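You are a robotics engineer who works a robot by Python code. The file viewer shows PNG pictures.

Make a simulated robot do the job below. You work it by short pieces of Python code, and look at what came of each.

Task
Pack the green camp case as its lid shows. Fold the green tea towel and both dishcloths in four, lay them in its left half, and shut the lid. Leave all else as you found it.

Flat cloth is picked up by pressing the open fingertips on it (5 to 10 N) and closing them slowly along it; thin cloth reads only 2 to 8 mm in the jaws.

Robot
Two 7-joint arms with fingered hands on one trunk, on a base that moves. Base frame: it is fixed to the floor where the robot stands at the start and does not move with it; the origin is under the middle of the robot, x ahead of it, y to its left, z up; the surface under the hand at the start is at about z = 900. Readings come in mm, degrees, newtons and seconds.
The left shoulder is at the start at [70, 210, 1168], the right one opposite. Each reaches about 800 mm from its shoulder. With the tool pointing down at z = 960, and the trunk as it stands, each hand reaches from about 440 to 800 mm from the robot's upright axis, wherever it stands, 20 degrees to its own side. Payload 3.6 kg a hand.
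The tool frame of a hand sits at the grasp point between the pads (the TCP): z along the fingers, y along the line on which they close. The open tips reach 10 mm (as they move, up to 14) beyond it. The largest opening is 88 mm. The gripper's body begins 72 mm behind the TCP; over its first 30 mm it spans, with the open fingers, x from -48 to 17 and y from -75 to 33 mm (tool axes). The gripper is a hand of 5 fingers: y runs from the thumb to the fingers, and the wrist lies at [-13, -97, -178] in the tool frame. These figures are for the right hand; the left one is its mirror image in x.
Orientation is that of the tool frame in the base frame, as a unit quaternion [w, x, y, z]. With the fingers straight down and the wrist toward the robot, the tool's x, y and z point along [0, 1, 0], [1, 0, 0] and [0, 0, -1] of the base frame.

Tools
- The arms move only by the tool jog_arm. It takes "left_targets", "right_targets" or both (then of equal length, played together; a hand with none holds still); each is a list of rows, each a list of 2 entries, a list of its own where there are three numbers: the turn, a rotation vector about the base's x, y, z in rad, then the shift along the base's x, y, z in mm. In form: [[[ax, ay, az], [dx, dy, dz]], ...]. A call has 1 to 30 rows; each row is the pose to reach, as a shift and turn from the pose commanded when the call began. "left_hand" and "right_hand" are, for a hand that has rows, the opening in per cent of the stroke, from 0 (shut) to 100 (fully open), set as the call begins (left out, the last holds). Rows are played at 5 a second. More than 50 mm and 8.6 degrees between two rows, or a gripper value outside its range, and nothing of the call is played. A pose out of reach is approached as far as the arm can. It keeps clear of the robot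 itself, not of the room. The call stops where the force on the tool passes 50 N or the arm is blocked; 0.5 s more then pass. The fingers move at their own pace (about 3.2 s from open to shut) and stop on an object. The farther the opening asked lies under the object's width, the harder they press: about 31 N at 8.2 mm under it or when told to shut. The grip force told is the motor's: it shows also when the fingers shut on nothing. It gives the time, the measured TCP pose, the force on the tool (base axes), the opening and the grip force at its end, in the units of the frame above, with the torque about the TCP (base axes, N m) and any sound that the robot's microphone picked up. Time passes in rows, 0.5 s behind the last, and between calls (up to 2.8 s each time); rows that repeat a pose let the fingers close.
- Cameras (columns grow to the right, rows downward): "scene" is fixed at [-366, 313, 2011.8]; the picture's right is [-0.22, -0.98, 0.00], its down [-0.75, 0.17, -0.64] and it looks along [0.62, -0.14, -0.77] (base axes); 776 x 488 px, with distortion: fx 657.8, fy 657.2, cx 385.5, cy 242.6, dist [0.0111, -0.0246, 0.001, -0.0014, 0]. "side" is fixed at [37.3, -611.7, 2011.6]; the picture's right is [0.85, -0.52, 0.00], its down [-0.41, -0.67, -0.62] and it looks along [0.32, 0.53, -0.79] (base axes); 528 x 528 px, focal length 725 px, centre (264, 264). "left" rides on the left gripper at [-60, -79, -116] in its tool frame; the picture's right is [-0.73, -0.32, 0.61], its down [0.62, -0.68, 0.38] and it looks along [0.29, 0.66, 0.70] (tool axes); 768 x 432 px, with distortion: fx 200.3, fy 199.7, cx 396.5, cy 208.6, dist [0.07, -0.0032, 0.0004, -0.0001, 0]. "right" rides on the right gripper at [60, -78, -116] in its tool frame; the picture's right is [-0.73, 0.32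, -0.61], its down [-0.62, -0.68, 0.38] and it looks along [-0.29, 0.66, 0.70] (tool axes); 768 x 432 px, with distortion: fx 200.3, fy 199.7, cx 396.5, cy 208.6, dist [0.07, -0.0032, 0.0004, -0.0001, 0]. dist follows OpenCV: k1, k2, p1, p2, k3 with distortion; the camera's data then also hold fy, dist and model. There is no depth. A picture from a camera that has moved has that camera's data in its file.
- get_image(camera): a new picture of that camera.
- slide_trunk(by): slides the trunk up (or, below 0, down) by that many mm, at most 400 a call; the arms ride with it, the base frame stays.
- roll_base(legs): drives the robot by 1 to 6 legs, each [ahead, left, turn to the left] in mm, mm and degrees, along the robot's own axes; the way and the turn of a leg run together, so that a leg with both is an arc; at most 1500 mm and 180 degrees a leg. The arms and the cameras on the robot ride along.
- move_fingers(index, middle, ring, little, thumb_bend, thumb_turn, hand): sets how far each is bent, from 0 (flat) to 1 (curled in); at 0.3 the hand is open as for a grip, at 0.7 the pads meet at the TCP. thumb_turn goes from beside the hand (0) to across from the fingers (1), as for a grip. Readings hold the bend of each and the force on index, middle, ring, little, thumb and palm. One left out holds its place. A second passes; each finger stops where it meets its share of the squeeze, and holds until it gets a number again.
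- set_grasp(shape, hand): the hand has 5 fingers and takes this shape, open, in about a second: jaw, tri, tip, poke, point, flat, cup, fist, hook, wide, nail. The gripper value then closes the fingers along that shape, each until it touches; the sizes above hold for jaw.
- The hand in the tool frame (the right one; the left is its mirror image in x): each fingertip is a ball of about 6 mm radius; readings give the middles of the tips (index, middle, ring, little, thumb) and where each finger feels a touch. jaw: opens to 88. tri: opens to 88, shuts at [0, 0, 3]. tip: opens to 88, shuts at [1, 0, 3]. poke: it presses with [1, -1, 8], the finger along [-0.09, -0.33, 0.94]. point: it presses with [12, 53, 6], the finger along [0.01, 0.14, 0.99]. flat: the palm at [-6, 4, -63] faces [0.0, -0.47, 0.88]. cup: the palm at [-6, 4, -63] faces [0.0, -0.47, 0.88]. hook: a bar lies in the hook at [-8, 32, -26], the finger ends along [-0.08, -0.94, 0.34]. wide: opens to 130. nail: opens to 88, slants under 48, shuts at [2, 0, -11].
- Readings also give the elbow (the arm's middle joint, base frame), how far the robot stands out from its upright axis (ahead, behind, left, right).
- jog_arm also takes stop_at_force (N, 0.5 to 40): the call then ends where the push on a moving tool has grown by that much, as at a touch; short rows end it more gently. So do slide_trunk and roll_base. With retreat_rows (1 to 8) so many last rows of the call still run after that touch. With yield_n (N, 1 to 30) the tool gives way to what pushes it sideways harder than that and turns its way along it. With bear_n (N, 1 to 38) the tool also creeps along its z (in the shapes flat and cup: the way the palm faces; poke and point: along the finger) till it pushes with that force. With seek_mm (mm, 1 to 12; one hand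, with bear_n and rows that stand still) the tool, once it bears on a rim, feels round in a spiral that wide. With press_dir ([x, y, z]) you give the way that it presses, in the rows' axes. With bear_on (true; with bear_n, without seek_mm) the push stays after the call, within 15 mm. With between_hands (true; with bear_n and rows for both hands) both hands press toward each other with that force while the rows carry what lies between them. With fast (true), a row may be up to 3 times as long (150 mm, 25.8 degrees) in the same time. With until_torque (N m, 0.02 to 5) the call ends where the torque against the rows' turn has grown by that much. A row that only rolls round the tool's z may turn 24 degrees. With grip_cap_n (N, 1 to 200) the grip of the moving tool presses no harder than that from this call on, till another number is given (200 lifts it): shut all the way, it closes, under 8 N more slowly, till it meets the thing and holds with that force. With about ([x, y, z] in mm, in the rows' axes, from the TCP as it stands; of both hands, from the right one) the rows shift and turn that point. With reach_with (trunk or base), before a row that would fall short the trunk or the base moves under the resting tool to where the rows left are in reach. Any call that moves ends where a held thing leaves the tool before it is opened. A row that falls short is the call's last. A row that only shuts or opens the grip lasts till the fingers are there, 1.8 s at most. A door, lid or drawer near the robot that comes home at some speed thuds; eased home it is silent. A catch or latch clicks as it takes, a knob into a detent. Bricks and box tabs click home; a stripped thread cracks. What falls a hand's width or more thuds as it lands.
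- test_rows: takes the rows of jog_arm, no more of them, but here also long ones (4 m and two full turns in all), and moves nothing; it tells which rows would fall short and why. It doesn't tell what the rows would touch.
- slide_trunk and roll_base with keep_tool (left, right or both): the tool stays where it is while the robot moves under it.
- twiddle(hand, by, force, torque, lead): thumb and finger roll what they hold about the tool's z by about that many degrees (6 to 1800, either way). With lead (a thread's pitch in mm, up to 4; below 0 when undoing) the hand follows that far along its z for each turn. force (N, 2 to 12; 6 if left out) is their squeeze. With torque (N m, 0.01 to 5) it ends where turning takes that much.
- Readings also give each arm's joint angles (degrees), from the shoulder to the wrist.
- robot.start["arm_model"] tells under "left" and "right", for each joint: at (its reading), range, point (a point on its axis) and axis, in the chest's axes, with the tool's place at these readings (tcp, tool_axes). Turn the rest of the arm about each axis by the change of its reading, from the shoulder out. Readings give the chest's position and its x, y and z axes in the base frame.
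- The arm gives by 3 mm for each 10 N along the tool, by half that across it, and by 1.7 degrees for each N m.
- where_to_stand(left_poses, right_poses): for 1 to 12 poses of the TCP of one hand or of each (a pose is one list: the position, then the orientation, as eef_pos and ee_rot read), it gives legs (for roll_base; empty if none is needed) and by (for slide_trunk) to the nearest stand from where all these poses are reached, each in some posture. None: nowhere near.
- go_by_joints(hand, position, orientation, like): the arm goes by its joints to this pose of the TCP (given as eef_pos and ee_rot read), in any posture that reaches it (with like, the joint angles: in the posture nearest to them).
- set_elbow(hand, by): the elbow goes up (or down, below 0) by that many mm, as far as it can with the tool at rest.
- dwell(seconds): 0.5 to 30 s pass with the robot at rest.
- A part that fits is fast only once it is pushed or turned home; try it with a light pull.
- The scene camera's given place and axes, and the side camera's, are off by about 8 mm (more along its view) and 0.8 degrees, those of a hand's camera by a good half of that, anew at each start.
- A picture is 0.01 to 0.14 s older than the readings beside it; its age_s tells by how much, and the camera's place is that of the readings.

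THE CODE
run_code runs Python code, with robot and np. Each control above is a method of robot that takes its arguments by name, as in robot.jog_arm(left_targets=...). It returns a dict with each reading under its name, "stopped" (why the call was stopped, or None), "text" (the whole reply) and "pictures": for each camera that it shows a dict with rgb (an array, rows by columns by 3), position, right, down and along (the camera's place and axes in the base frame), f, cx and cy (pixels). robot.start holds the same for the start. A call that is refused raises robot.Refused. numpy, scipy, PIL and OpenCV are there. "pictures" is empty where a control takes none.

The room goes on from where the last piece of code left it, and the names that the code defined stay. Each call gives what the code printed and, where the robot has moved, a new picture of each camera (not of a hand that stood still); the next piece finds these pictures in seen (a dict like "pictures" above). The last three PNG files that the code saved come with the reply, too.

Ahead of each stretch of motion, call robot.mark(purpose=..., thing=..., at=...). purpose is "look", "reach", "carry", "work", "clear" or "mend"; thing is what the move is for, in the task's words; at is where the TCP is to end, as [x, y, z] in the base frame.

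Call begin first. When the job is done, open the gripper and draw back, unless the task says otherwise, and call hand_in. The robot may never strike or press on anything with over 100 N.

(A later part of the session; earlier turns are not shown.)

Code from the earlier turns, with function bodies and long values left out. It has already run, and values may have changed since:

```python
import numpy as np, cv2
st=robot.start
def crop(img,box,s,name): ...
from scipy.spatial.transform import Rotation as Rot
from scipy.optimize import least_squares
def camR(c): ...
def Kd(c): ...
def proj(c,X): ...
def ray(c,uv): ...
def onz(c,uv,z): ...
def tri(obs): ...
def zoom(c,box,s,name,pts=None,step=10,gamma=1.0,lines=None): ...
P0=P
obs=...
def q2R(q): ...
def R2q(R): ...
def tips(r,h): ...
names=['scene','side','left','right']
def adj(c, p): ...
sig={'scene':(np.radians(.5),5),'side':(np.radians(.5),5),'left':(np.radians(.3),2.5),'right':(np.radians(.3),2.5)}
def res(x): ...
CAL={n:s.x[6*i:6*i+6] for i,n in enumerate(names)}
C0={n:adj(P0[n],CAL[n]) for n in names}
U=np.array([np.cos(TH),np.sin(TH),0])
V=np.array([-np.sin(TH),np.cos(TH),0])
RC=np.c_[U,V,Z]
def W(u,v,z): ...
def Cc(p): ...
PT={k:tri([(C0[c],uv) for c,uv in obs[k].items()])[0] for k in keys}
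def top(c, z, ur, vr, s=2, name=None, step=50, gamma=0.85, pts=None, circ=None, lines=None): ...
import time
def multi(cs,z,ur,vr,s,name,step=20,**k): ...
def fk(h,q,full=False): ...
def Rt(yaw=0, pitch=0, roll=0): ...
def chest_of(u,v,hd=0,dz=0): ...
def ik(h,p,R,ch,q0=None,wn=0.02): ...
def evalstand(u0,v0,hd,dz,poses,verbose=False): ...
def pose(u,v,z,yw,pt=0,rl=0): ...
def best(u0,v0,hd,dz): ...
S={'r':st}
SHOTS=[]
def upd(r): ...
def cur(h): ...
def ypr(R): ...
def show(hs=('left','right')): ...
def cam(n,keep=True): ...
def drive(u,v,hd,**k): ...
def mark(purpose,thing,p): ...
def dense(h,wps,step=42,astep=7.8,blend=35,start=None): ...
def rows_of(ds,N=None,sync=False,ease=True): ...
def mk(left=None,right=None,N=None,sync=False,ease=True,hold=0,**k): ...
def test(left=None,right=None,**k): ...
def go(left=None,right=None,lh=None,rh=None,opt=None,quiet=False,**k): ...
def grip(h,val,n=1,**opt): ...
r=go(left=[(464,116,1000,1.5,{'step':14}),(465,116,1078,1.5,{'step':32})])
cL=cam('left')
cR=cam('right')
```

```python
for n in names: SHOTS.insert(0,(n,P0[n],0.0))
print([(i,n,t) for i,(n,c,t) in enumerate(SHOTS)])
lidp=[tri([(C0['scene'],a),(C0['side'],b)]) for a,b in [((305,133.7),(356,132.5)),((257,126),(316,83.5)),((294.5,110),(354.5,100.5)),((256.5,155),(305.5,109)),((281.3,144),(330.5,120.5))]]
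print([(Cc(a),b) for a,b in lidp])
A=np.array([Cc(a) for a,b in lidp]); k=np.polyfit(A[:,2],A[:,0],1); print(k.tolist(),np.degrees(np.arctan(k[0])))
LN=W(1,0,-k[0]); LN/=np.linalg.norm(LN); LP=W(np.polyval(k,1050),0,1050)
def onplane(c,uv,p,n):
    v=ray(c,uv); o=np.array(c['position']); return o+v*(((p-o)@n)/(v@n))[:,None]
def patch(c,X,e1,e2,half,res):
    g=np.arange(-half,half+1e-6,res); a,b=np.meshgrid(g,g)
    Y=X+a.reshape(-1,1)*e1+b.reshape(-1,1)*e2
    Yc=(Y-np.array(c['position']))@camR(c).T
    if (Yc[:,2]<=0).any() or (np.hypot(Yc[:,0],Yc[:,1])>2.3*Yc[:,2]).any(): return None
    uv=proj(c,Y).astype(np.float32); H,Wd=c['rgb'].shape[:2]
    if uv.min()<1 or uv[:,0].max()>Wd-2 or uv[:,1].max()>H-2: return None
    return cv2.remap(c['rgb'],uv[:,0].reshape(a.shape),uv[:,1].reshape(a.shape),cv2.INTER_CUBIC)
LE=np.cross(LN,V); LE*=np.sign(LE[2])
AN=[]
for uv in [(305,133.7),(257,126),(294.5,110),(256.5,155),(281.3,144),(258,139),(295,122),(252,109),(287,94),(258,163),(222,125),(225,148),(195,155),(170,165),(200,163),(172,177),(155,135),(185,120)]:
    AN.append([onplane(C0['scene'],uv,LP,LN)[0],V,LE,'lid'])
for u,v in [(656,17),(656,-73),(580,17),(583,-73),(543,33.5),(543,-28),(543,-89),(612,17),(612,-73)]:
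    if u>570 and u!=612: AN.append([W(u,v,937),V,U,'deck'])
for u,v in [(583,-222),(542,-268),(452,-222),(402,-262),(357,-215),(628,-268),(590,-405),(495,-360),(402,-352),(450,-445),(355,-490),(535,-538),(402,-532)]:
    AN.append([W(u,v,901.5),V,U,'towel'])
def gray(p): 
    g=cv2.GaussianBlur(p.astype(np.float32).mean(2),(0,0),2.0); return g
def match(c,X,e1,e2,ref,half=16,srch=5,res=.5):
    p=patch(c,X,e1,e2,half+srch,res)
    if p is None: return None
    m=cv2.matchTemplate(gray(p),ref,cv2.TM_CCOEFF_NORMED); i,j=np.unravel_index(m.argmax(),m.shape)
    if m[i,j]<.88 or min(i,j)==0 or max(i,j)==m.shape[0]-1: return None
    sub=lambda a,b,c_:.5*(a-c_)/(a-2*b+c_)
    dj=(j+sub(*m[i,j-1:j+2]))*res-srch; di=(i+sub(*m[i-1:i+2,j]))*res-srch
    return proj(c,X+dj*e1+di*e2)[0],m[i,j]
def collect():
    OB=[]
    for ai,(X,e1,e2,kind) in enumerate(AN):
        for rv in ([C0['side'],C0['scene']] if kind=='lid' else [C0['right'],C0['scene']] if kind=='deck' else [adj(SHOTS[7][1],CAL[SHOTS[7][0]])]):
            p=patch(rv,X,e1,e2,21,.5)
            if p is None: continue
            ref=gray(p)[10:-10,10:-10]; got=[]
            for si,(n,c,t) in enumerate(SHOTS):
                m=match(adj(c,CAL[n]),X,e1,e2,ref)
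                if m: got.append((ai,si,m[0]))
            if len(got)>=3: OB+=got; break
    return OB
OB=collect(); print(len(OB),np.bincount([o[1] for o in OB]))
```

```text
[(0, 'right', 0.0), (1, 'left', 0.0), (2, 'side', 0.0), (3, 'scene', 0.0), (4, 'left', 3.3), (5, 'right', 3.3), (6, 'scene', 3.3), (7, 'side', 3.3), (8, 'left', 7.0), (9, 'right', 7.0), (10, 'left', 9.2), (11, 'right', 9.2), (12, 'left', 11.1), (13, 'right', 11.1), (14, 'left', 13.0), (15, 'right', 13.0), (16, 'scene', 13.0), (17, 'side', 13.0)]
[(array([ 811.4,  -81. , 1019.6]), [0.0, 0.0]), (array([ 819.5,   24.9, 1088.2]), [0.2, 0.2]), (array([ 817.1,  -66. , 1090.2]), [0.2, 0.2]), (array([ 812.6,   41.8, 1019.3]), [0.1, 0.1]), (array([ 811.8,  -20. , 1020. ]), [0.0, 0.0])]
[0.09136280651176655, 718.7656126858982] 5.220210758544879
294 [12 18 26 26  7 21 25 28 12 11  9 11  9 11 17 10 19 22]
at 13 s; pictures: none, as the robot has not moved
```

```python
from scipy.sparse import lil_matrix
def bundle(OB,extra):
    ids=sorted({o[0] for o in OB}); ix={a:i for i,a in enumerate(ids)}
    hv=sorted({o[1] for o in OB if SHOTS[o[1]][0] in('left','right')}); hx={s:i for i,s in enumerate(hv)}
    bys={}
    for a,s_,uv in OB: bys.setdefault(s_,[]).append((ix[a],uv))
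    bys={s_:(np.array([a for a,_ in l]),np.array([u for _,u in l])) for s_,l in bys.items()}
    nA=len(ids); ks=list(obs)
    def res(x):
        X=x[24:24+3*nA].reshape(-1,3); D=x[24+3*nA:24+3*nA+6*len(hv)].reshape(-1,6); Xm=x[24+3*nA+6*len(hv):].reshape(-1,3); r=[]; cs={}
        for s_,(a,uv) in bys.items():
            n,c,t=SHOTS[s_]; p=x[6*names.index(n):][:6].copy()
            if s_ in hx: p=p+D[hx[s_]]
            cs[s_]=adj(c,p); r.append(((proj(cs[s_],X[a])-uv)/.3).ravel())
        c0={SHOTS[i][0]:cs[i] for i in range(4)}
        for n in names:
            jj=[j for j,k in enumerate(ks) if n in obs[k]]
            r.append(((proj(c0[n],Xm[jj])-np.array([obs[ks[j]][n] for j in jj]))/.7).ravel())
        for Xk,s_,uv,sg in extra: r.append((proj(cs[s_],Xk)[0]-uv)/sg)
        for i,n in enumerate(names): r+= [x[6*i:6*i+3]/sig[n][0],x[6*i+3:6*i+6]/sig[n][1]]
        r+=[(D[:,:3]/np.radians(.08)).ravel(),(D[:,3:]/.5).ravel()]
        return np.concatenate(r)
    x0=np.r_[np.concatenate([CAL[n] for n in names]),np.array([AN[a][0] for a in ids]).ravel(),np.zeros(6*len(hv)),np.array([PT[k] for k in ks]).ravel()]
    s=least_squares(res,x0,loss='soft_l1',x_scale='jac',max_nfev=40)
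    X=s.x[24:24+3*nA].reshape(-1,3); D=s.x[24+3*nA:24+3*nA+6*len(hv)].reshape(-1,6)
    Cov=np.linalg.inv(s.jac.T@s.jac); sd=np.sqrt(np.diag(Cov))
    for i,n in enumerate(names): print(n,np.degrees(s.x[6*i:6*i+3]).round(2).tolist(),s.x[6*i+3:6*i+6],'sd',np.degrees(sd[6*i:6*i+3]).round(2).tolist(),sd[6*i+3:6*i+6])
    print('rms',np.sqrt((s.fun**2).mean()))
    for s_,d in zip(hv,D): print(s_,SHOTS[s_][0],np.degrees(d[:3]).round(2).tolist(),d[3:])
    return {n:s.x[6*i:6*i+6] for i,n in enumerate(names)},dict(zip(ids,X)),dict(zip(ks,s.x[24+3*nA+6*len(hv):].reshape(-1,3)))
extra=[(tips(st,'left')[4],3,(257,297.5),1),(tips(st,'left')[4],2,(114.5,156),1),(tips(st,'right')[4],3,(483.5,196),1)]
t=time.time(); CAL2,XA,XM=bundle(OB,extra); print(time.time()-t)
for a in XA: print(AN[a][3],Cc(AN[a][0]),Cc(XA[a]))
for k in XM: print(k,Cc(XM[k]))
```

```text
scene [0.26, -0.09, -0.37] [5.4 2.5 1. ] sd [0.12, 0.12, 0.12] [2.9 2.8 2.5]
side [0.0, -0.1, -0.26] [-1.3 -0.2  7.8] sd [0.13, 0.12, 0.12] [2.8 3.1 2.7]
left [-0.05, -0.08, -0.26] [  1.9  -1.5 -10.3] sd [0.12, 0.1, 0.11] [1.2 1.  1.5]
right [0.3, -0.15, 0.32] [-0.4  2.8 -3.9] sd [0.12, 0.1, 0.12] [1.2 1.  1.4]
rms 0.31776168641481833
0 right [-0.01, 0.0, 0.01] [ 0.  -0.1 -0. ]
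1 left [0.05, -0.02, 0.02] [-0.   0.2  0.1]
4 left [0.01, -0.03, 0.01] [ 0.1  0.  -0. ]
5 right [-0.02, -0.01, 0.02] [ 0.  -0.1  0. ]
8 left [-0.01, 0.02, -0.02] [-0. -0. -0.]
9 right [0.01, 0.0, -0.0] [-0.   0.1 -0.1]
10 left [-0.03, 0.01, -0.01] [-0.  -0.1 -0. ]
11 right [0.01, 0.0, -0.01] [0.  0.1 0.1]
12 left [-0.01, 0.02, -0.01] [-0.  0. -0.]
13 right [0.01, 0.0, -0.0] [-0.   0.1 -0. ]
14 left [-0.02, 0.0, -0.01] [ 0.1 -0.1 -0.1]
15 right [0.01, 0.0, -0.01] [-0.  0. -0.]
8.642690181732178
lid [ 811.9  -81.3 1019.1] [ 808.3  -80.4 1021.3]
lid [ 818.3  -66.4 1089.6] [ 815.6  -65.5 1091. ]
lid [ 812.    42.1 1020.1] [ 808.5   42.5 1022.4]
lid [ 811.9  -20.1 1019.9] [ 808.5  -19.4 1022. ]
lid [ 815.4   30.1 1057.8] [ 812.5   30.7 1059.5]
lid [ 815.6  -62.4 1059.8] [ 812.7  -61.4 1061.4]
lid [ 822.3   27.4 1133.7] [ 820.5   28.4 1134.4]
lid [ 822.4  -56.1 1134.7] [ 820.4  -55.  1135.4]
lid [810.   43.2 998.1] [ 806.2   43.5 1000.9]
lid [ 821.6   98.  1125.9] [ 819.8   98.9 1126.8]
lid [ 816.6  105.4 1070.6] [ 814.   105.9 1072.1]
lid [ 817.8  169.7 1084.3] [ 815.6  170.5 1085.7]
lid [ 818.   223.8 1085.9] [ 815.9  224.3 1087.3]
lid [ 815.7  165.1 1060.9] [ 813.2  165.7 1062.6]
lid [ 815.3  228.5 1056.8] [ 812.9  228.8 1058.5]
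lid [ 825.1  230.4 1163.7] [ 824.2  229.2 1163.1]
lid [ 825.6  166.5 1169.5] [ 824.6  167.7 1169.8]
deck [656.  17. 937.] [652.4  18.2 939.8]
deck [656. -73. 937.] [653.2 -71.4 939.7]
deck [580.  17. 937.] [576.9  18.4 939.6]
deck [583. -73. 937.] [580.6 -71.  939.5]
towel [ 583.  -222.   901.5] [ 580.9 -219.8  902.6]
towel [ 542.  -268.   901.5] [ 540.6 -265.5  902. ]
towel [ 452.  -222.   901.5] [ 450.7 -219.5  902.4]
towel [ 402.  -262.   901.5] [ 400.7 -259.5  902.3]
towel [ 357.  -215.   901.5] [ 355.7 -212.6  902.9]
towel [ 628.  -268.   901.5] [ 625.7 -265.8  902.7]
towel [ 590.  -405.   901.5] [ 588.2 -402.4  901.9]
towel [ 495.  -360.   901.5] [ 493.6 -357.4  901.9]
towel [ 450.  -445.   901.5] [ 448.5 -442.3  901.8]
towel [ 355.  -490.   901.5] [ 353.4 -487.2  902.4]
towel [ 535.  -538.   901.5] [ 533.2 -535.2  901.7]
towel [ 402.  -532.   901.5] [ 400.6 -529.1  901.7]
FRt [ 492.1 -129.   968.6]
FLt [492.4 289.2 971.3]
BLt [757.6 288.1 968.1]
BRt [ 756.9 -128.4  967.6]
FLb [491.5 288.9 907.3]
FRb [ 492.6 -129.4  902.4]
b1 [ 817.1 -220.6  934.1]
b2 [ 710.8 -254.6  931.1]
hR0 [757.5 -25.  971.9]
hR1 [759.6 -74.8 970.1]
hL1 [760.2 184.7 969.2]
tFL [ 629.1 -185.8  905.3]
tNL [ 335.4 -176.4  902.8]
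tNR [ 335.3 -597.   903.7]
salt [392.5 156.3 980.2]
match [339.6 161.1 974.4]
oil [424.3 -65.4 998. ]
soap [357.7 -75.8 998.4]
pep [338.6 -19.4 979.2]
dTL [456.8 249.2 984.2]
dTR [463.7   4.2 982.3]
dkBL [747.8  64.2 938.7]
dkBR [ 743.8 -117.6  943.9]
redc [ 807.6  -80.1 1021.8]
at 13 s; pictures: none, as the robot has not moved
```

```python
CAL=CAL2
for a in XA: AN[a][0]=XA[a]
PT=XM; C0={n:adj(P0[n],CAL[n]) for n in names}
def shot(i): return adj(SHOTS[i][1],CAL[SHOTS[i][0]])
zoom(shot(16),(235,220,375,335),8,'a.png')
zoom(shot(17),(90,130,240,230),8,'b.png')
tp=np.array([[ 482.,110.8,998.1],[ 481.8,123.9,998.4],[ 481.9,138.5,1001.2],[ 483.4,152.5,1011.3],[ 443.,115.4,999.4]])@RC.T
zoom(shot(9),(300,60,400,140),10,'c.png',pts=proj(shot(9),tp),gamma=.5)
```

```text
at 13 s; pictures: a.png, b.png, c.png
```

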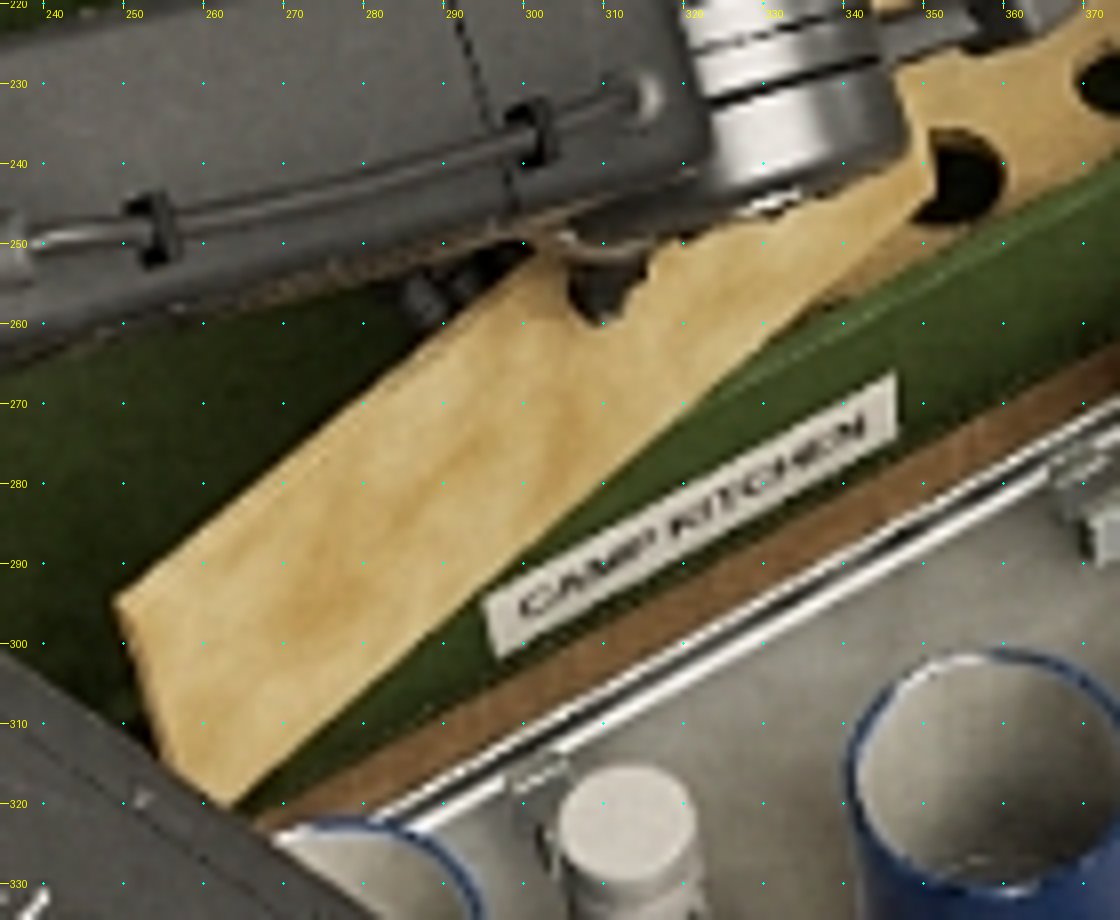

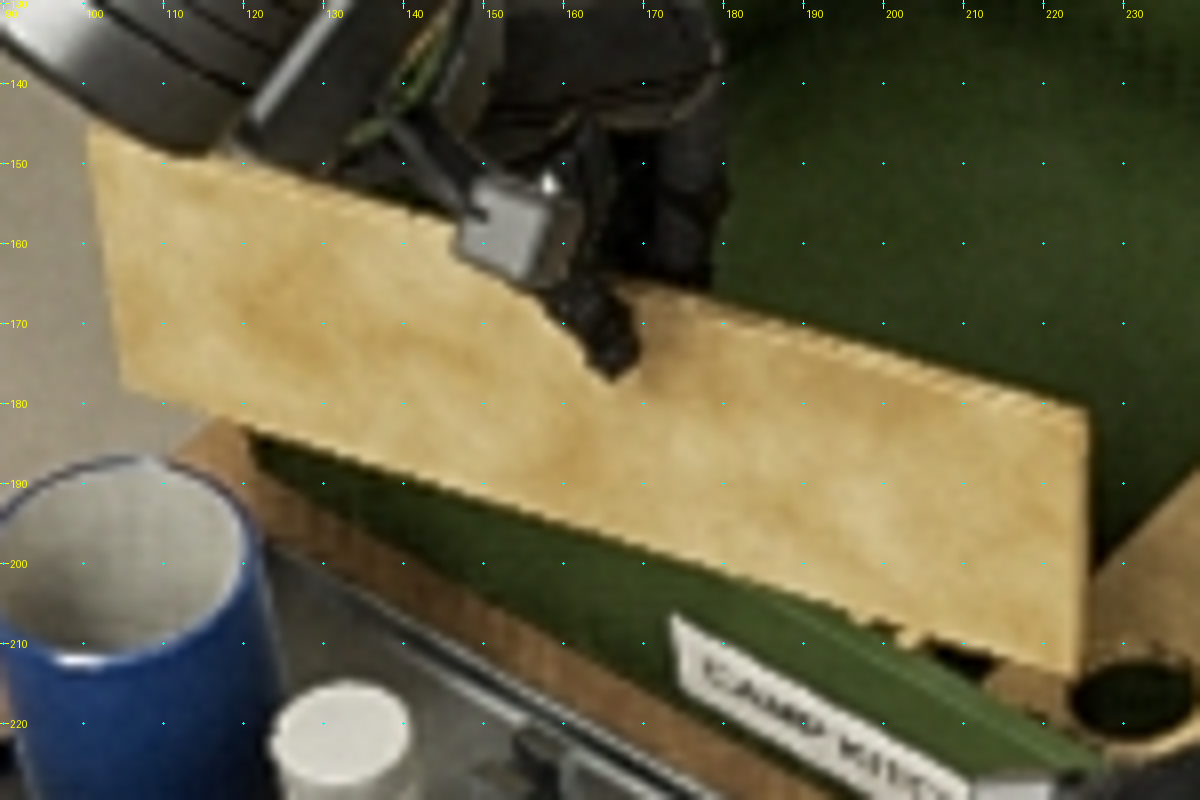

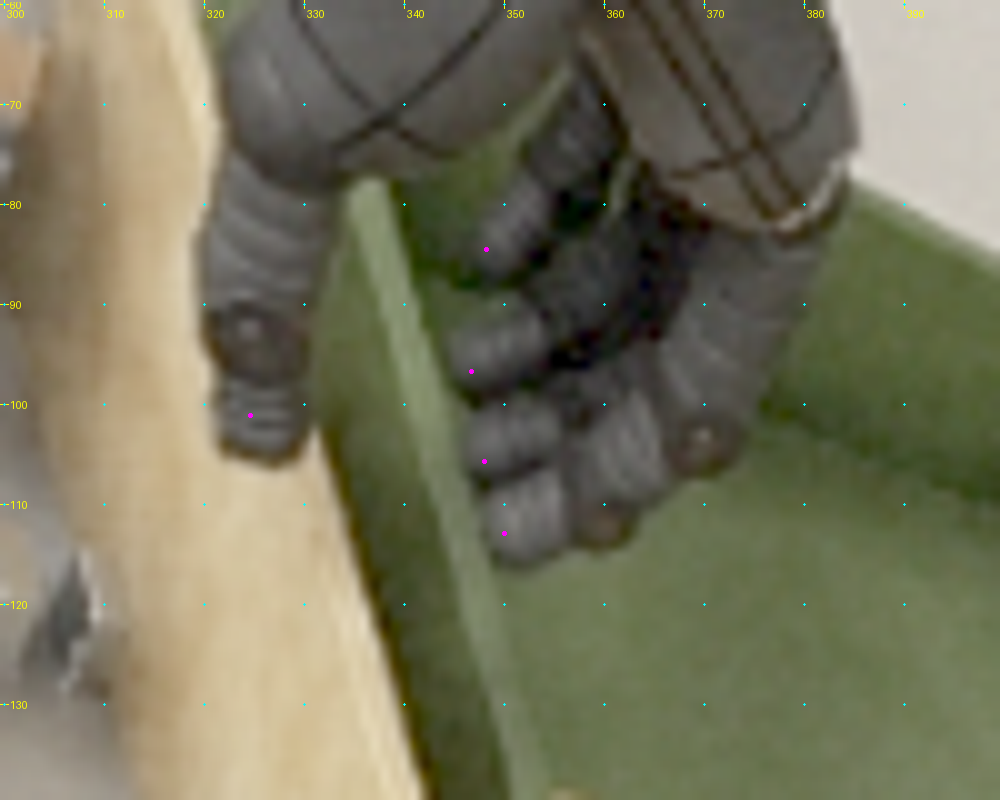

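```python
extra+=[(tp[4],9,(326,101.3),.6),(tp[0],9,(352,112),.8),(tp[1],9,(350,103.5),.8),(tp[2],9,(348.5,94.5),.8)]
CAL,XA,XM=bundle(OB,extra)
for a in XA: AN[a][0]=XA[a]
PT=XM; C0={n:adj(P0[n],CAL[n]) for n in names}
for k in ['FRt','FLt','BLt','BRt','dTL','dTR','tNL','tNR','dkBL']: print(k,Cc(XM[k]))
from scipy.ndimage import map_coordinates,gaussian_filter
def edges(c,Pts,Tn,rng=3,thr=8):
    # for 3D points with tangents: nearest strong colour edge along the picture normal
    uv=proj(c,Pts); t=proj(c,Pts+Tn*.5)-uv; t/=np.linalg.norm(t,axis=1,keepdims=True); n=np.c_[-t[:,1],t[:,0]]
    if '_f' not in c: c['_f']=gaussian_filter(c['rgb'].astype(float),(.6,.6,0))
    s_=np.arange(-rng-.5,rng+.51,.25); prof=0
    for o in(-1,0,1):
        xy=uv[:,None]+s_[None,:,None]*n[:,None]+o*t[:,None]
        prof=prof+np.stack([map_coordinates(c['_f'][...,k],[xy[...,1],xy[...,0]],order=1,mode='nearest') for k in range(3)],-1)/3
    g=np.linalg.norm(prof[:,4:]-prof[:,:-4],axis=2); ss=s_[2:-2]; i=g.argmax(1); a=np.arange(len(g))
    H,Wd=c['rgb'].shape[:2]
    ok=(g[a,i]>thr)&(i>0)&(i<len(ss)-1)&(uv[:,0]>3)&(uv[:,1]>3)&(uv[:,0]<Wd-4)&(uv[:,1]<H-4)
    wgt=np.clip(g-.6*g[a,i][:,None],0,None)*(np.abs(ss[None]-ss[i][:,None])<1.3)
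    d=(wgt*ss).sum(1)/(wgt.sum(1)+1e-9)
    return uv+d[:,None]*n,n,ok,g[a,i]
def efit(model,x0,cams,prior=None,rngs=(4,2.5,1.5,1.5),thr=14,verbose=True):
    # model(x,cam)->(points,tangents)
    x=np.array(x0,float)
    for rg in rngs:
        E=[edges(c,*model(x,c),rng=rg,thr=thr) for c in cams]
        def res(y):
            r=[(((proj(c,model(y,c)[0])-e[0])*e[1]).sum(1))[e[2]]/.35 for c,e in zip(cams,E)]
            if prior is not None: r.append(prior(y))
            return np.concatenate(r)
        s=least_squares(res,x,loss='cauchy',x_scale='jac'); x=s.x
    if verbose:
        out=[]
        for c,e in zip(cams,E):
            r=(((proj(c,model(x,c)[0])-e[0])*e[1]).sum(1))[e[2]]; out.append(f"{(np.abs(r)<.7).sum()}/{len(e[2])} med {np.median(np.abs(r)) if len(r) else 0:.2f}")
        print(out)
    return x
def boardR(x): return RC@Rot.from_euler('ZYX',x[3:6],degrees=True).as_matrix()   # columns: thickness, length, height
def board(x,c,dims=None):
    T,L,H=dims if dims is not None else x[6:9]; R=boardR(x); o=W(*x[:3]); hs=np.array([T,L,H])/2
    if '_sg' not in c: c['_sg']=(np.array(c['position'])-o)@R
    cp=c['_sg']; vis={(k,s_):cp[k]*s_>hs[k] for k in range(3) for s_ in(-1,1)}; Pp=[];Tt=[]
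    for ax in range(3):
        a,b=[k for k in range(3) if k!=ax]
        for sa in(-1,1):
            for sb in(-1,1):
                if vis[(a,sa)]!=vis[(b,sb)] and ax!=0:
                    for t in np.linspace(-.9,.9,30 if ax==1 else 14):
                        p=np.zeros(3);p[a]=sa*hs[a];p[b]=sb*hs[b];p[ax]=t*hs[ax]; Pp.append(o+R@p);Tt.append(R[:,ax])
    return np.array(Pp),np.array(Tt)
cams=[shot(i) for i in (1,2,3,4,5,8,9,10)]
xb0=efit(board,[459,126.5,944,1.5,0,0,6,244,78],cams,prior=lambda y:np.array([(y[6]-6)/1.]))
print(xb0); DIM=xb0[6:9]
bm=lambda x,c:board(x,c,DIM)
cams=[shot(i) for i in (14,16,17)]
cs=[tri([(shot(14),(521,181)),(shot(17),(224.5,214.5))]),tri([(shot(14),(354.5,364.5)),(shot(17),(105,178))]),tri([(shot(14),(277.5,371)),(shot(16),(249,295))]),tri([(shot(14),(494.5,121.5)),(shot(17),(225.5,182))])]
print([(Cc(a),b) for a,b in cs]); m=np.mean([Cc(a) for a,b in cs],0); d=Cc(cs[1][0]+cs[2][0]-cs[0][0]-cs[3][0])
xb=efit(bm,[m[0]+2,m[1],m[2],np.degrees(np.arctan2(-d[0],d[1])),0,0],cams); print(xb)
zoom(cams[0],(250,60,600,400),4,'a.png',step=0,pts=proj(cams[0],bm(xb,cams[0])[0]))
```

```text
scene [0.31, -0.09, -0.27] [5.4 3.1 1.7] sd [0.12, 0.12, 0.11] [2.9 2.9 2.4]
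side [0.08, -0.03, -0.22] [-0.3 -0.5  8.6] sd [0.12, 0.11, 0.11] [2.7 3.1 2.7]
left [0.02, -0.11, -0.21] [ 3.2 -0.1 -9. ] sd [0.12, 0.1, 0.1] [0.9 0.8 1.2]
right [0.29, -0.11, 0.4] [-2.1  3.7 -2.6] sd [0.12, 0.1, 0.11] [0.8 0.9 1. ]
rms 0.34440403618191306
0 right [-0.0, -0.02, 0.02] [ 0.2  0.  -0. ]
1 left [0.04, -0.04, 0.03] [ 0.1  0.2 -0. ]
4 left [0.01, -0.03, 0.0] [ 0.1  0.1 -0.1]
5 right [-0.01, -0.02, 0.03] [ 0.  -0.  -0.1]
8 left [-0.01, 0.02, -0.02] [-0. -0.  0.]
9 right [0.0, 0.0, -0.01] [-0.2  0.1 -0.1]
10 left [-0.02, 0.01, -0.01] [-0.  -0.1 -0. ]
11 right [0.01, 0.01, -0.01] [-0.   0.   0.1]
12 left [-0.0, 0.02, -0.01] [-0.  0. -0.]
13 right [0.01, 0.01, -0.01] [-0.1  0.  -0. ]
14 left [-0.01, 0.01, -0.0] [ 0.  -0.2 -0. ]
15 right [0.0, 0.01, -0.01] [-0. -0.  0.]
FRt [ 491.7 -128.7  966.3]
FLt [491.5 289.6 968.9]
BLt [756.8 289.  965.4]
BRt [ 756.7 -127.8  965. ]
dTL [455.9 249.6 981.8]
dTR [463.1   4.6 979.9]
tNL [ 335.  -176.4  900.7]
tNR [ 335.4 -597.3  901.5]
dkBL [747.3  64.9 936. ]
['75/88 med 0.22', '52/88 med 0.29', '66/88 med 0.15', '62/88 med 0.16', '52/88 med 0.25', '62/88 med 0.16', '43/88 med 0.20', '56/88 med 0.27']
[460.1 127.8 941.4   1.5   0.1   0.1   5.6 245.6  77.7]
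[(array([ 487.1,    7.5, 1007. ]), [0.1, 0.0]), (array([ 422.2,  244.6, 1015.2]), [0.6, 0.3]), (array([ 430.6,  246.2, 1092.4]), [2.8, 1.3]), (array([ 494.5,    7.1, 1084.3]), [2.1, 0.8])]
['71/88 med 0.14', '67/88 med 0.27', '78/88 med 0.14']
[ 459.6  126.8 1050.2   15.1    4.2    1.7]
at 13 s; pictures: a.png
```

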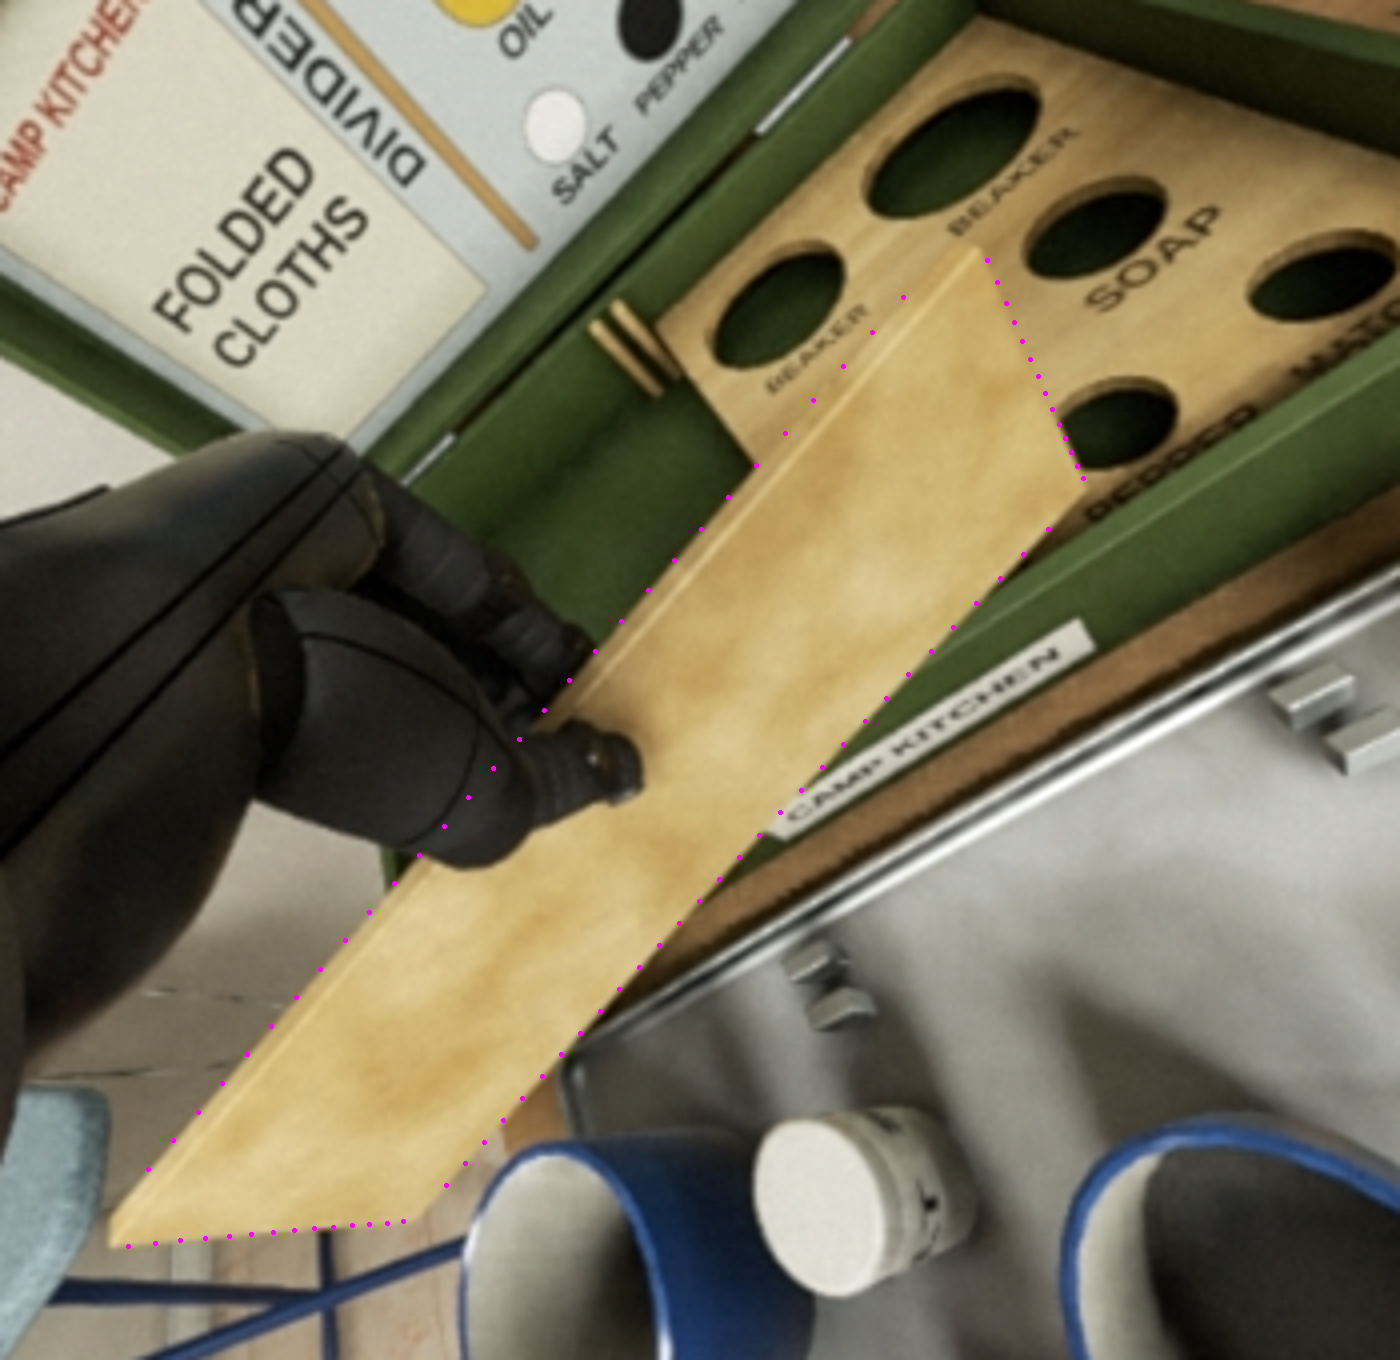

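```python
multi([shot(i) for i in (1,5,8,10)],961,(480,530),(55,105),8,'a.png',step=10)
multi([shot(i) for i in (1,5,8,14)],961,(720,770),(55,105),8,'b.png',step=10)
def inhand(h,o,R):
    p,Rh=cur(h); return Rh.T@(o-p),Rh.T@R
def tcp_for(rel,o,R):
    Rh=R@rel[1].T; p=o-Rh@rel[0]; return (*Cc(p),Rh)
REL=inhand('left',W(*xb[:3]),boardR(xb))
Rb=boardR([0,0,0,-90,0,0])
for z in (1040,1017,945):
    w=tcp_for(REL,W(624.2,80,z),Rb); print(np.array(w[:3]),ypr(w[3]))
test(left=[tcp_for(REL,W(624.2,80,1040),Rb),tcp_for(REL,W(624.2,80,1017),Rb),tcp_for(REL,W(624.2,80,945),Rb)])
```

```text
[ 613.3   79.3 1068.6] [-103.7    4.7   -0.6]
[ 613.3   79.3 1045.6] [-103.7    4.7   -0.6]
[613.3  79.3 973.6] [-103.7    4.7   -0.6]
18 rows: every row is in reach
left fingertips at the last pose, as now bent (base frame): [[531.0, 303.0, 970.0], [545.0, 307.0, 970.0], [559.0, 312.0, 973.0], [571.0, 315.0, 984.0], [533.0, 316.0, 971.0]]
at 13 s; pictures: scene, side, a.png, b.png
```

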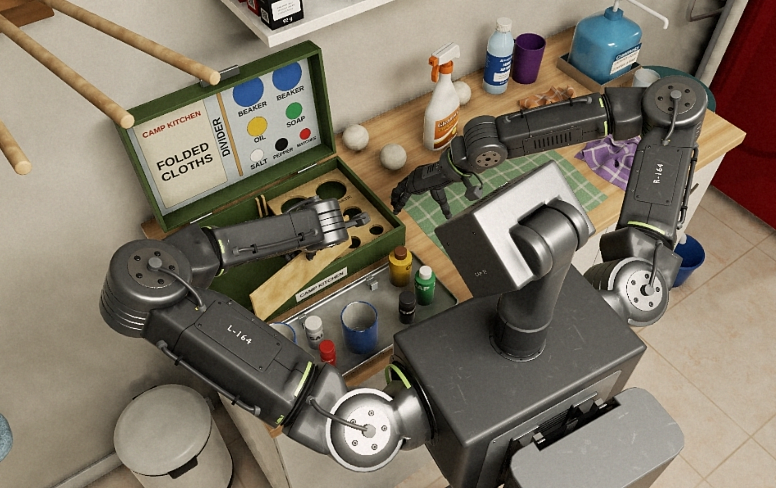

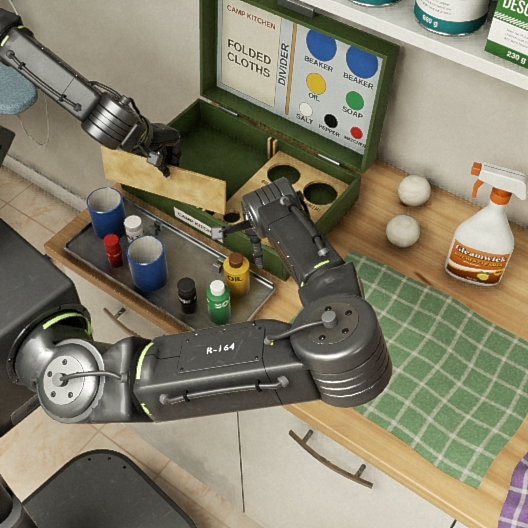

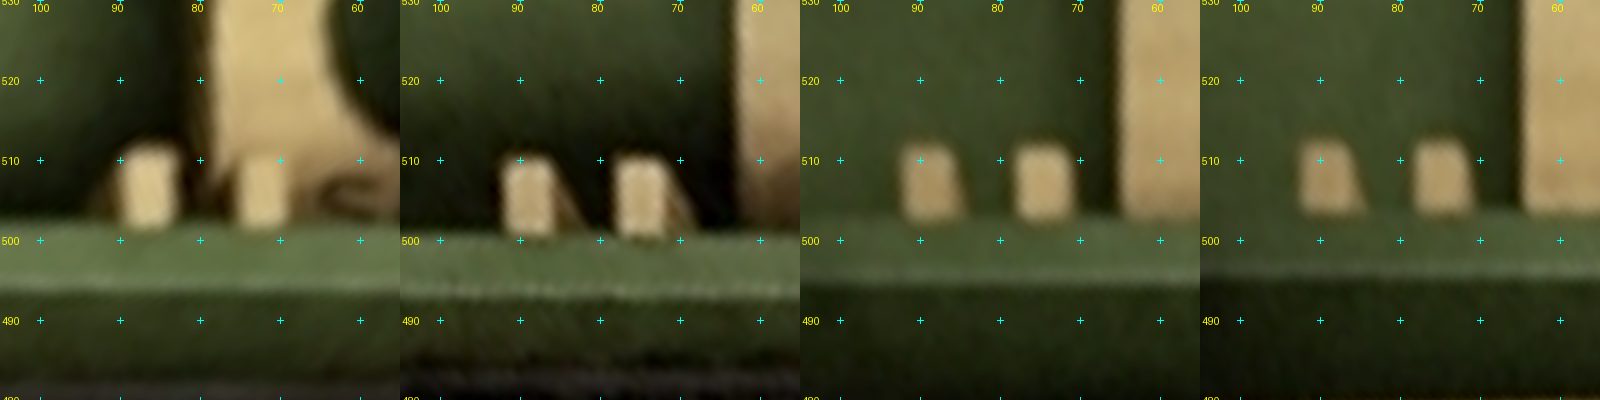

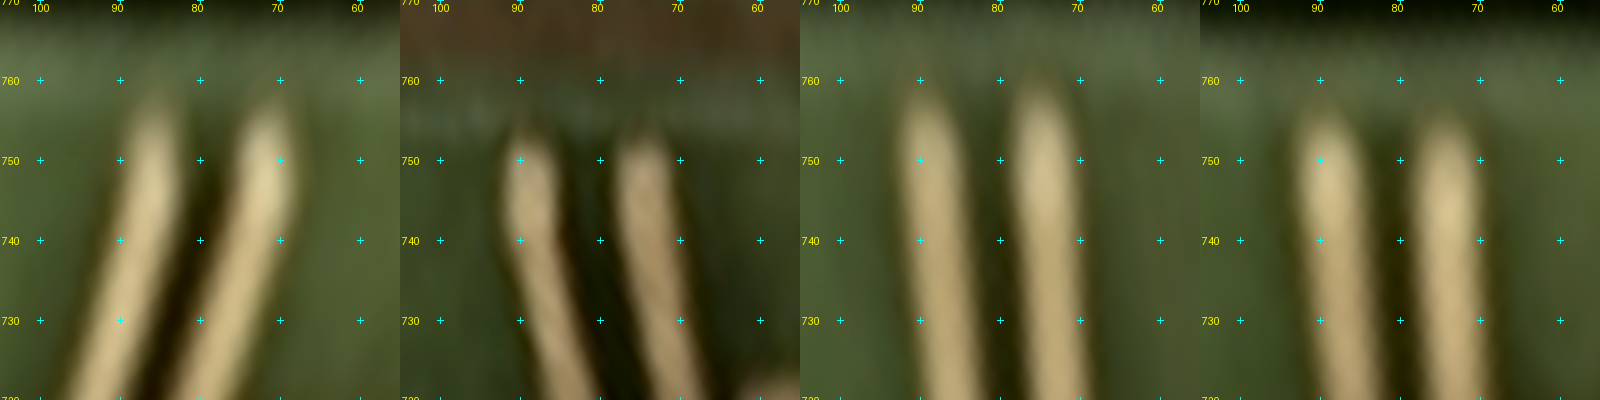

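```python
w1=tcp_for(REL,W(624.3,81,1040),Rb); w2=tcp_for(REL,W(624.3,81,1014),Rb)
mark('carry','divider',w2)
r=go(left=[w1,w2+({'step':18},)],astep=7,blend=15)
print(S['r']['left_fingertips'])
cL=cam('left'); cR=cam('right'); cS=cam('scene'); cD=cam('side')
p,Rh=cur('left'); o=p+Rh@REL[0]; e=Rot.from_matrix(RC.T@Rh@REL[1]).as_euler('ZYX',degrees=True); xp=np.r_[Cc(o),e]; print(xp)
cams=[cL,cR,cS,cD]; xb=efit(bm,xp,cams); print(xb)
zoom(cL,(200,60,640,432),3,'a.png',step=0,pts=proj(cL,bm(xb,cL)[0]))
zoom(cR,(320,60,520,220),6,'b.png',step=0,pts=proj(cR,bm(xb,cR)[0]))
```

```text
t 17.8 stopped None base [-23.8  59.3] -6.9 chest z 1238.8 []
  left [ 613.9   79.9 1042.7] [-103.3    4.6   -0.8] F [ 0.3 -0.5 -0.1] T [0.09, 0.03, -0.06] open 0.0 grip 24.3 ff [15.3, 5.2, 4.1, 0.1, 24.8, 0.1] q [88.0, 18.0, -91.0, 38.0, 131.0, -80.0, -81.0] elb [ 378.  290. 1227.]
[[-5.7, 4.9, 4.3], [9.4, 2.7, 2.7], [24.5, 0.7, -0.3], [34.4, -0.9, -11.5], [-1.5, -8.1, 1.6]]
[ 624.6   80.8 1014.1  -89.6    0.1   -0.2]
['34/88 med 0.40', '75/88 med 0.11', '45/88 med 0.17', '74/88 med 0.18']
[ 625.8   81.4 1014.1  -92.2    1.    -0.7]
at 18 s; pictures: scene, left, side, a.png, b.png
```

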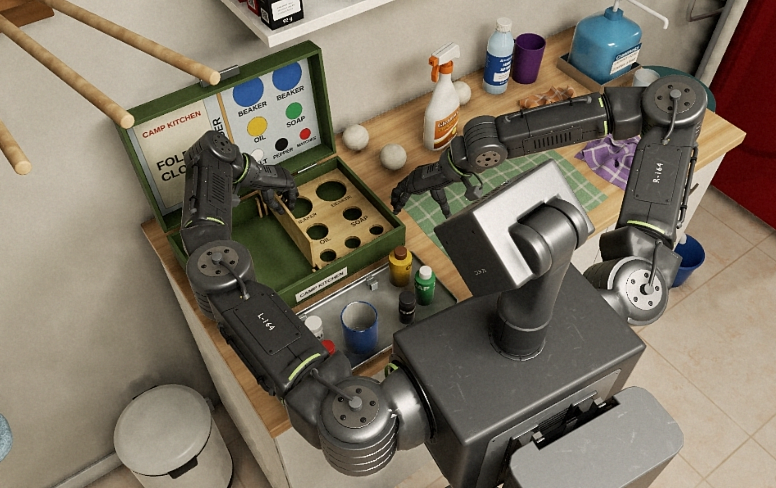

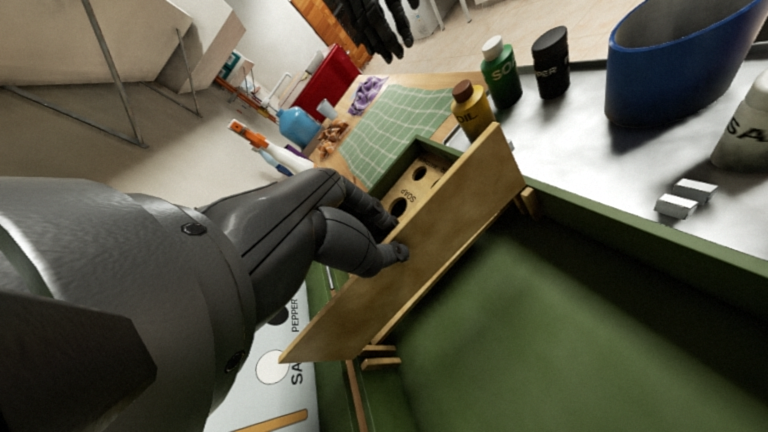

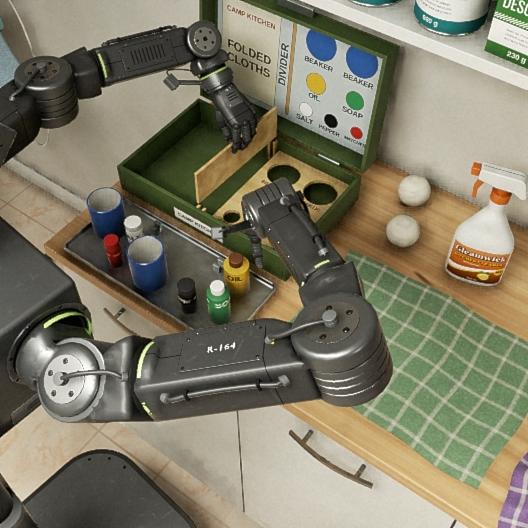

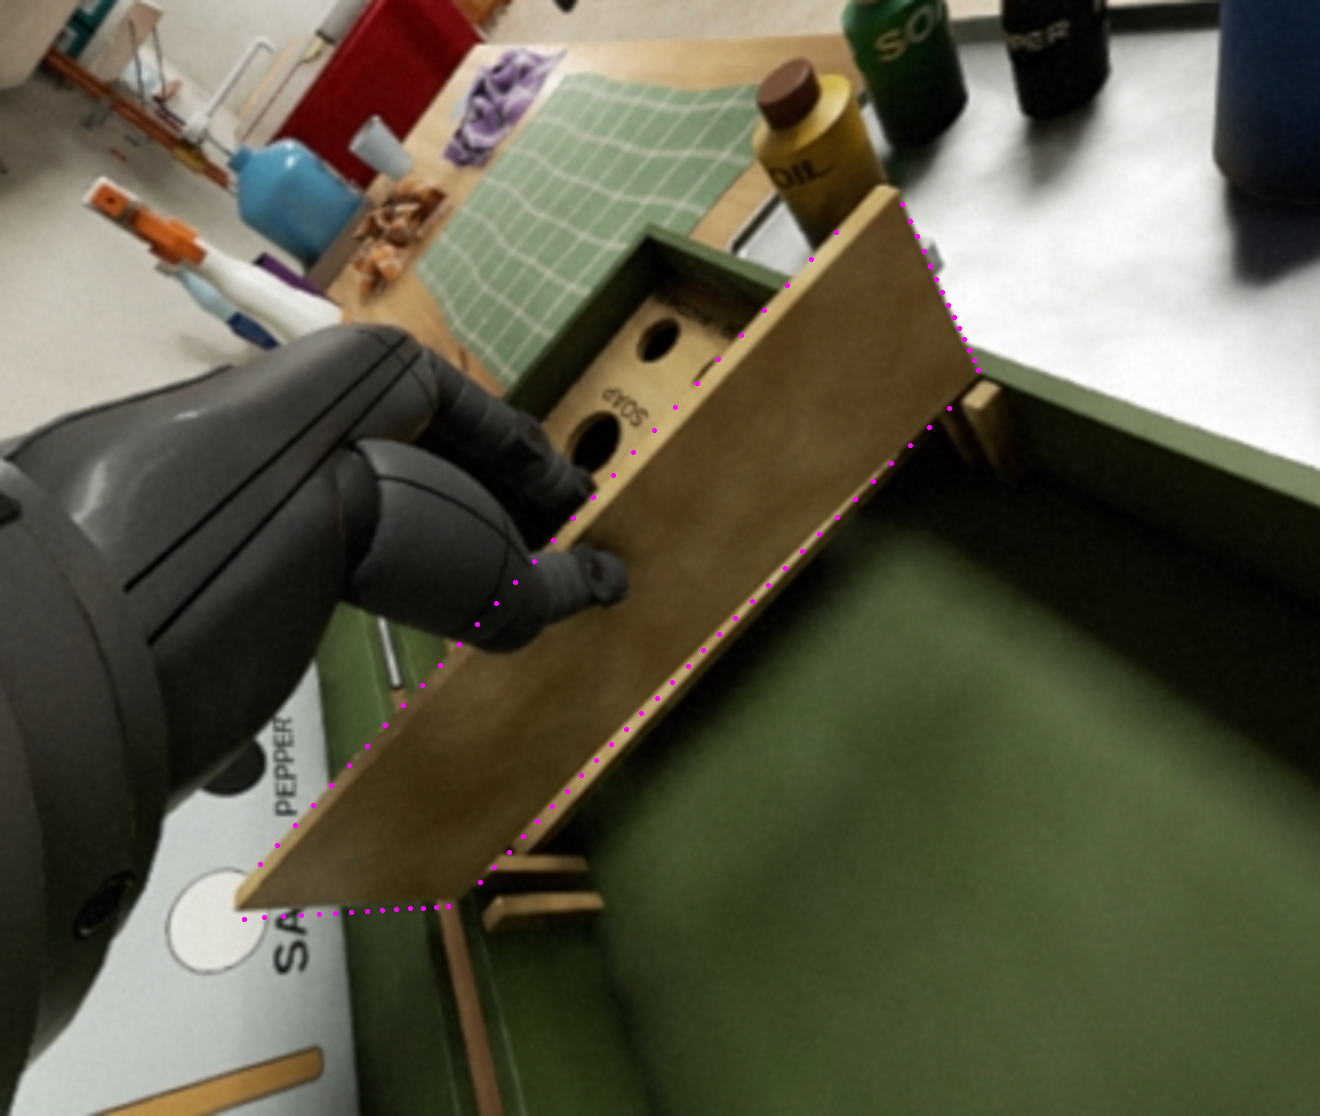

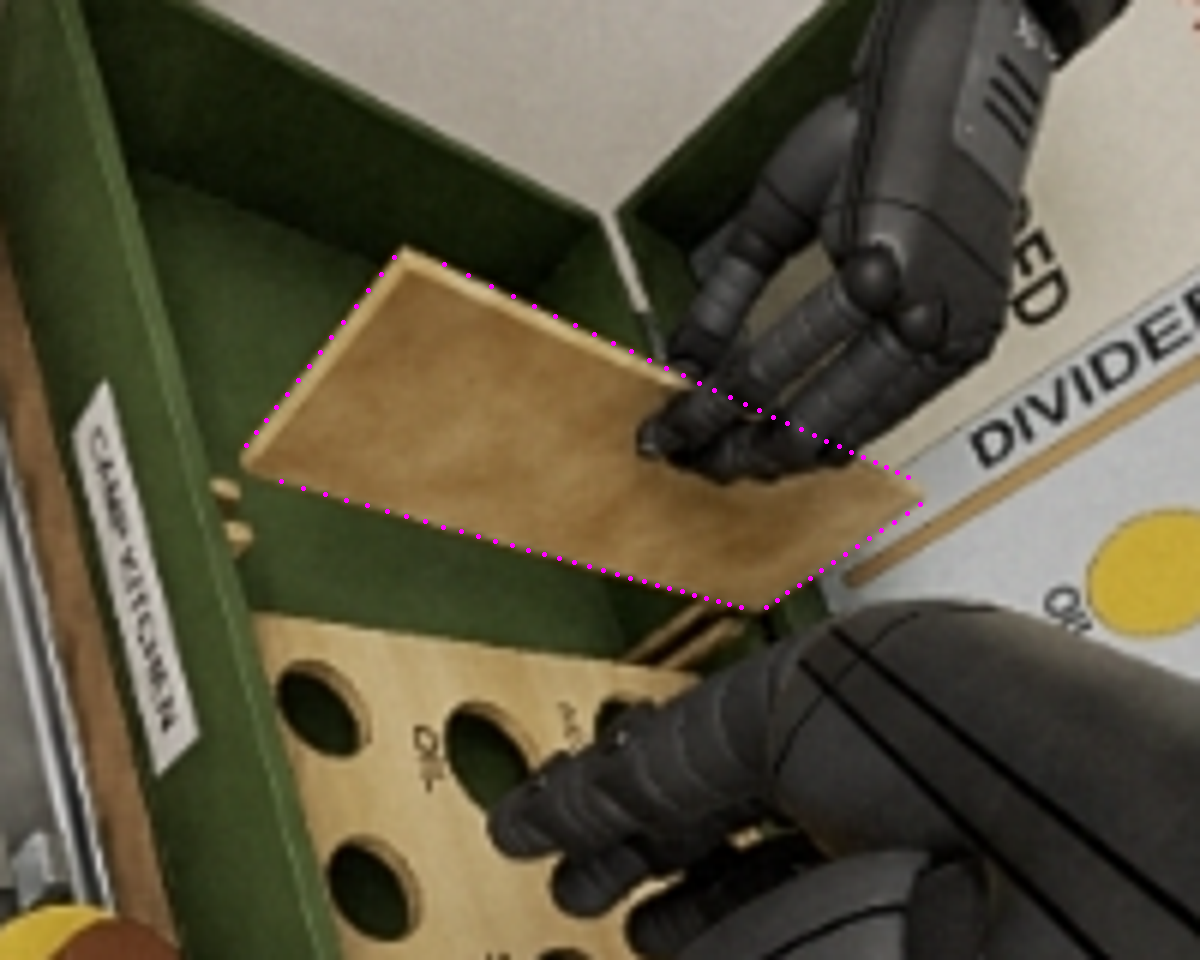

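```python
print([(i,n,t) for i,(n,c,t) in enumerate(SHOTS)][16:])
OB=collect(); print(np.bincount([o[1] for o in OB]), [AN[o[0]][3] for o in OB if o[1]==18])
# hand-picked points for the turned left view
zoom(shot(18),(330,320,420,390),10,'a.png',gamma=.6)
zoom(shot(18),(490,160,570,230),10,'b.png',gamma=.6)
zoom(shot(18),(380,20,580,220),6,'c.png',gamma=.7,pts=proj(shot(18),[PT[k] for k in ['FRt','oil','soap','tNR','tNL','tFL']]+[a[0] for a in AN]))
```

```text
[(16, 'scene', 13.0), (17, 'side', 13.0), (18, 'left', 17.8), (19, 'right', 17.8), (20, 'scene', 17.8), (21, 'side', 17.8)]
[12 19 28 26  8 23 25 31 12 16 11 16 12 16 18 16 19 24  7 11 17 24] ['deck', 'towel', 'towel', 'towel', 'towel', 'towel', 'towel']
at 18 s; pictures: a.png, b.png, c.png
```

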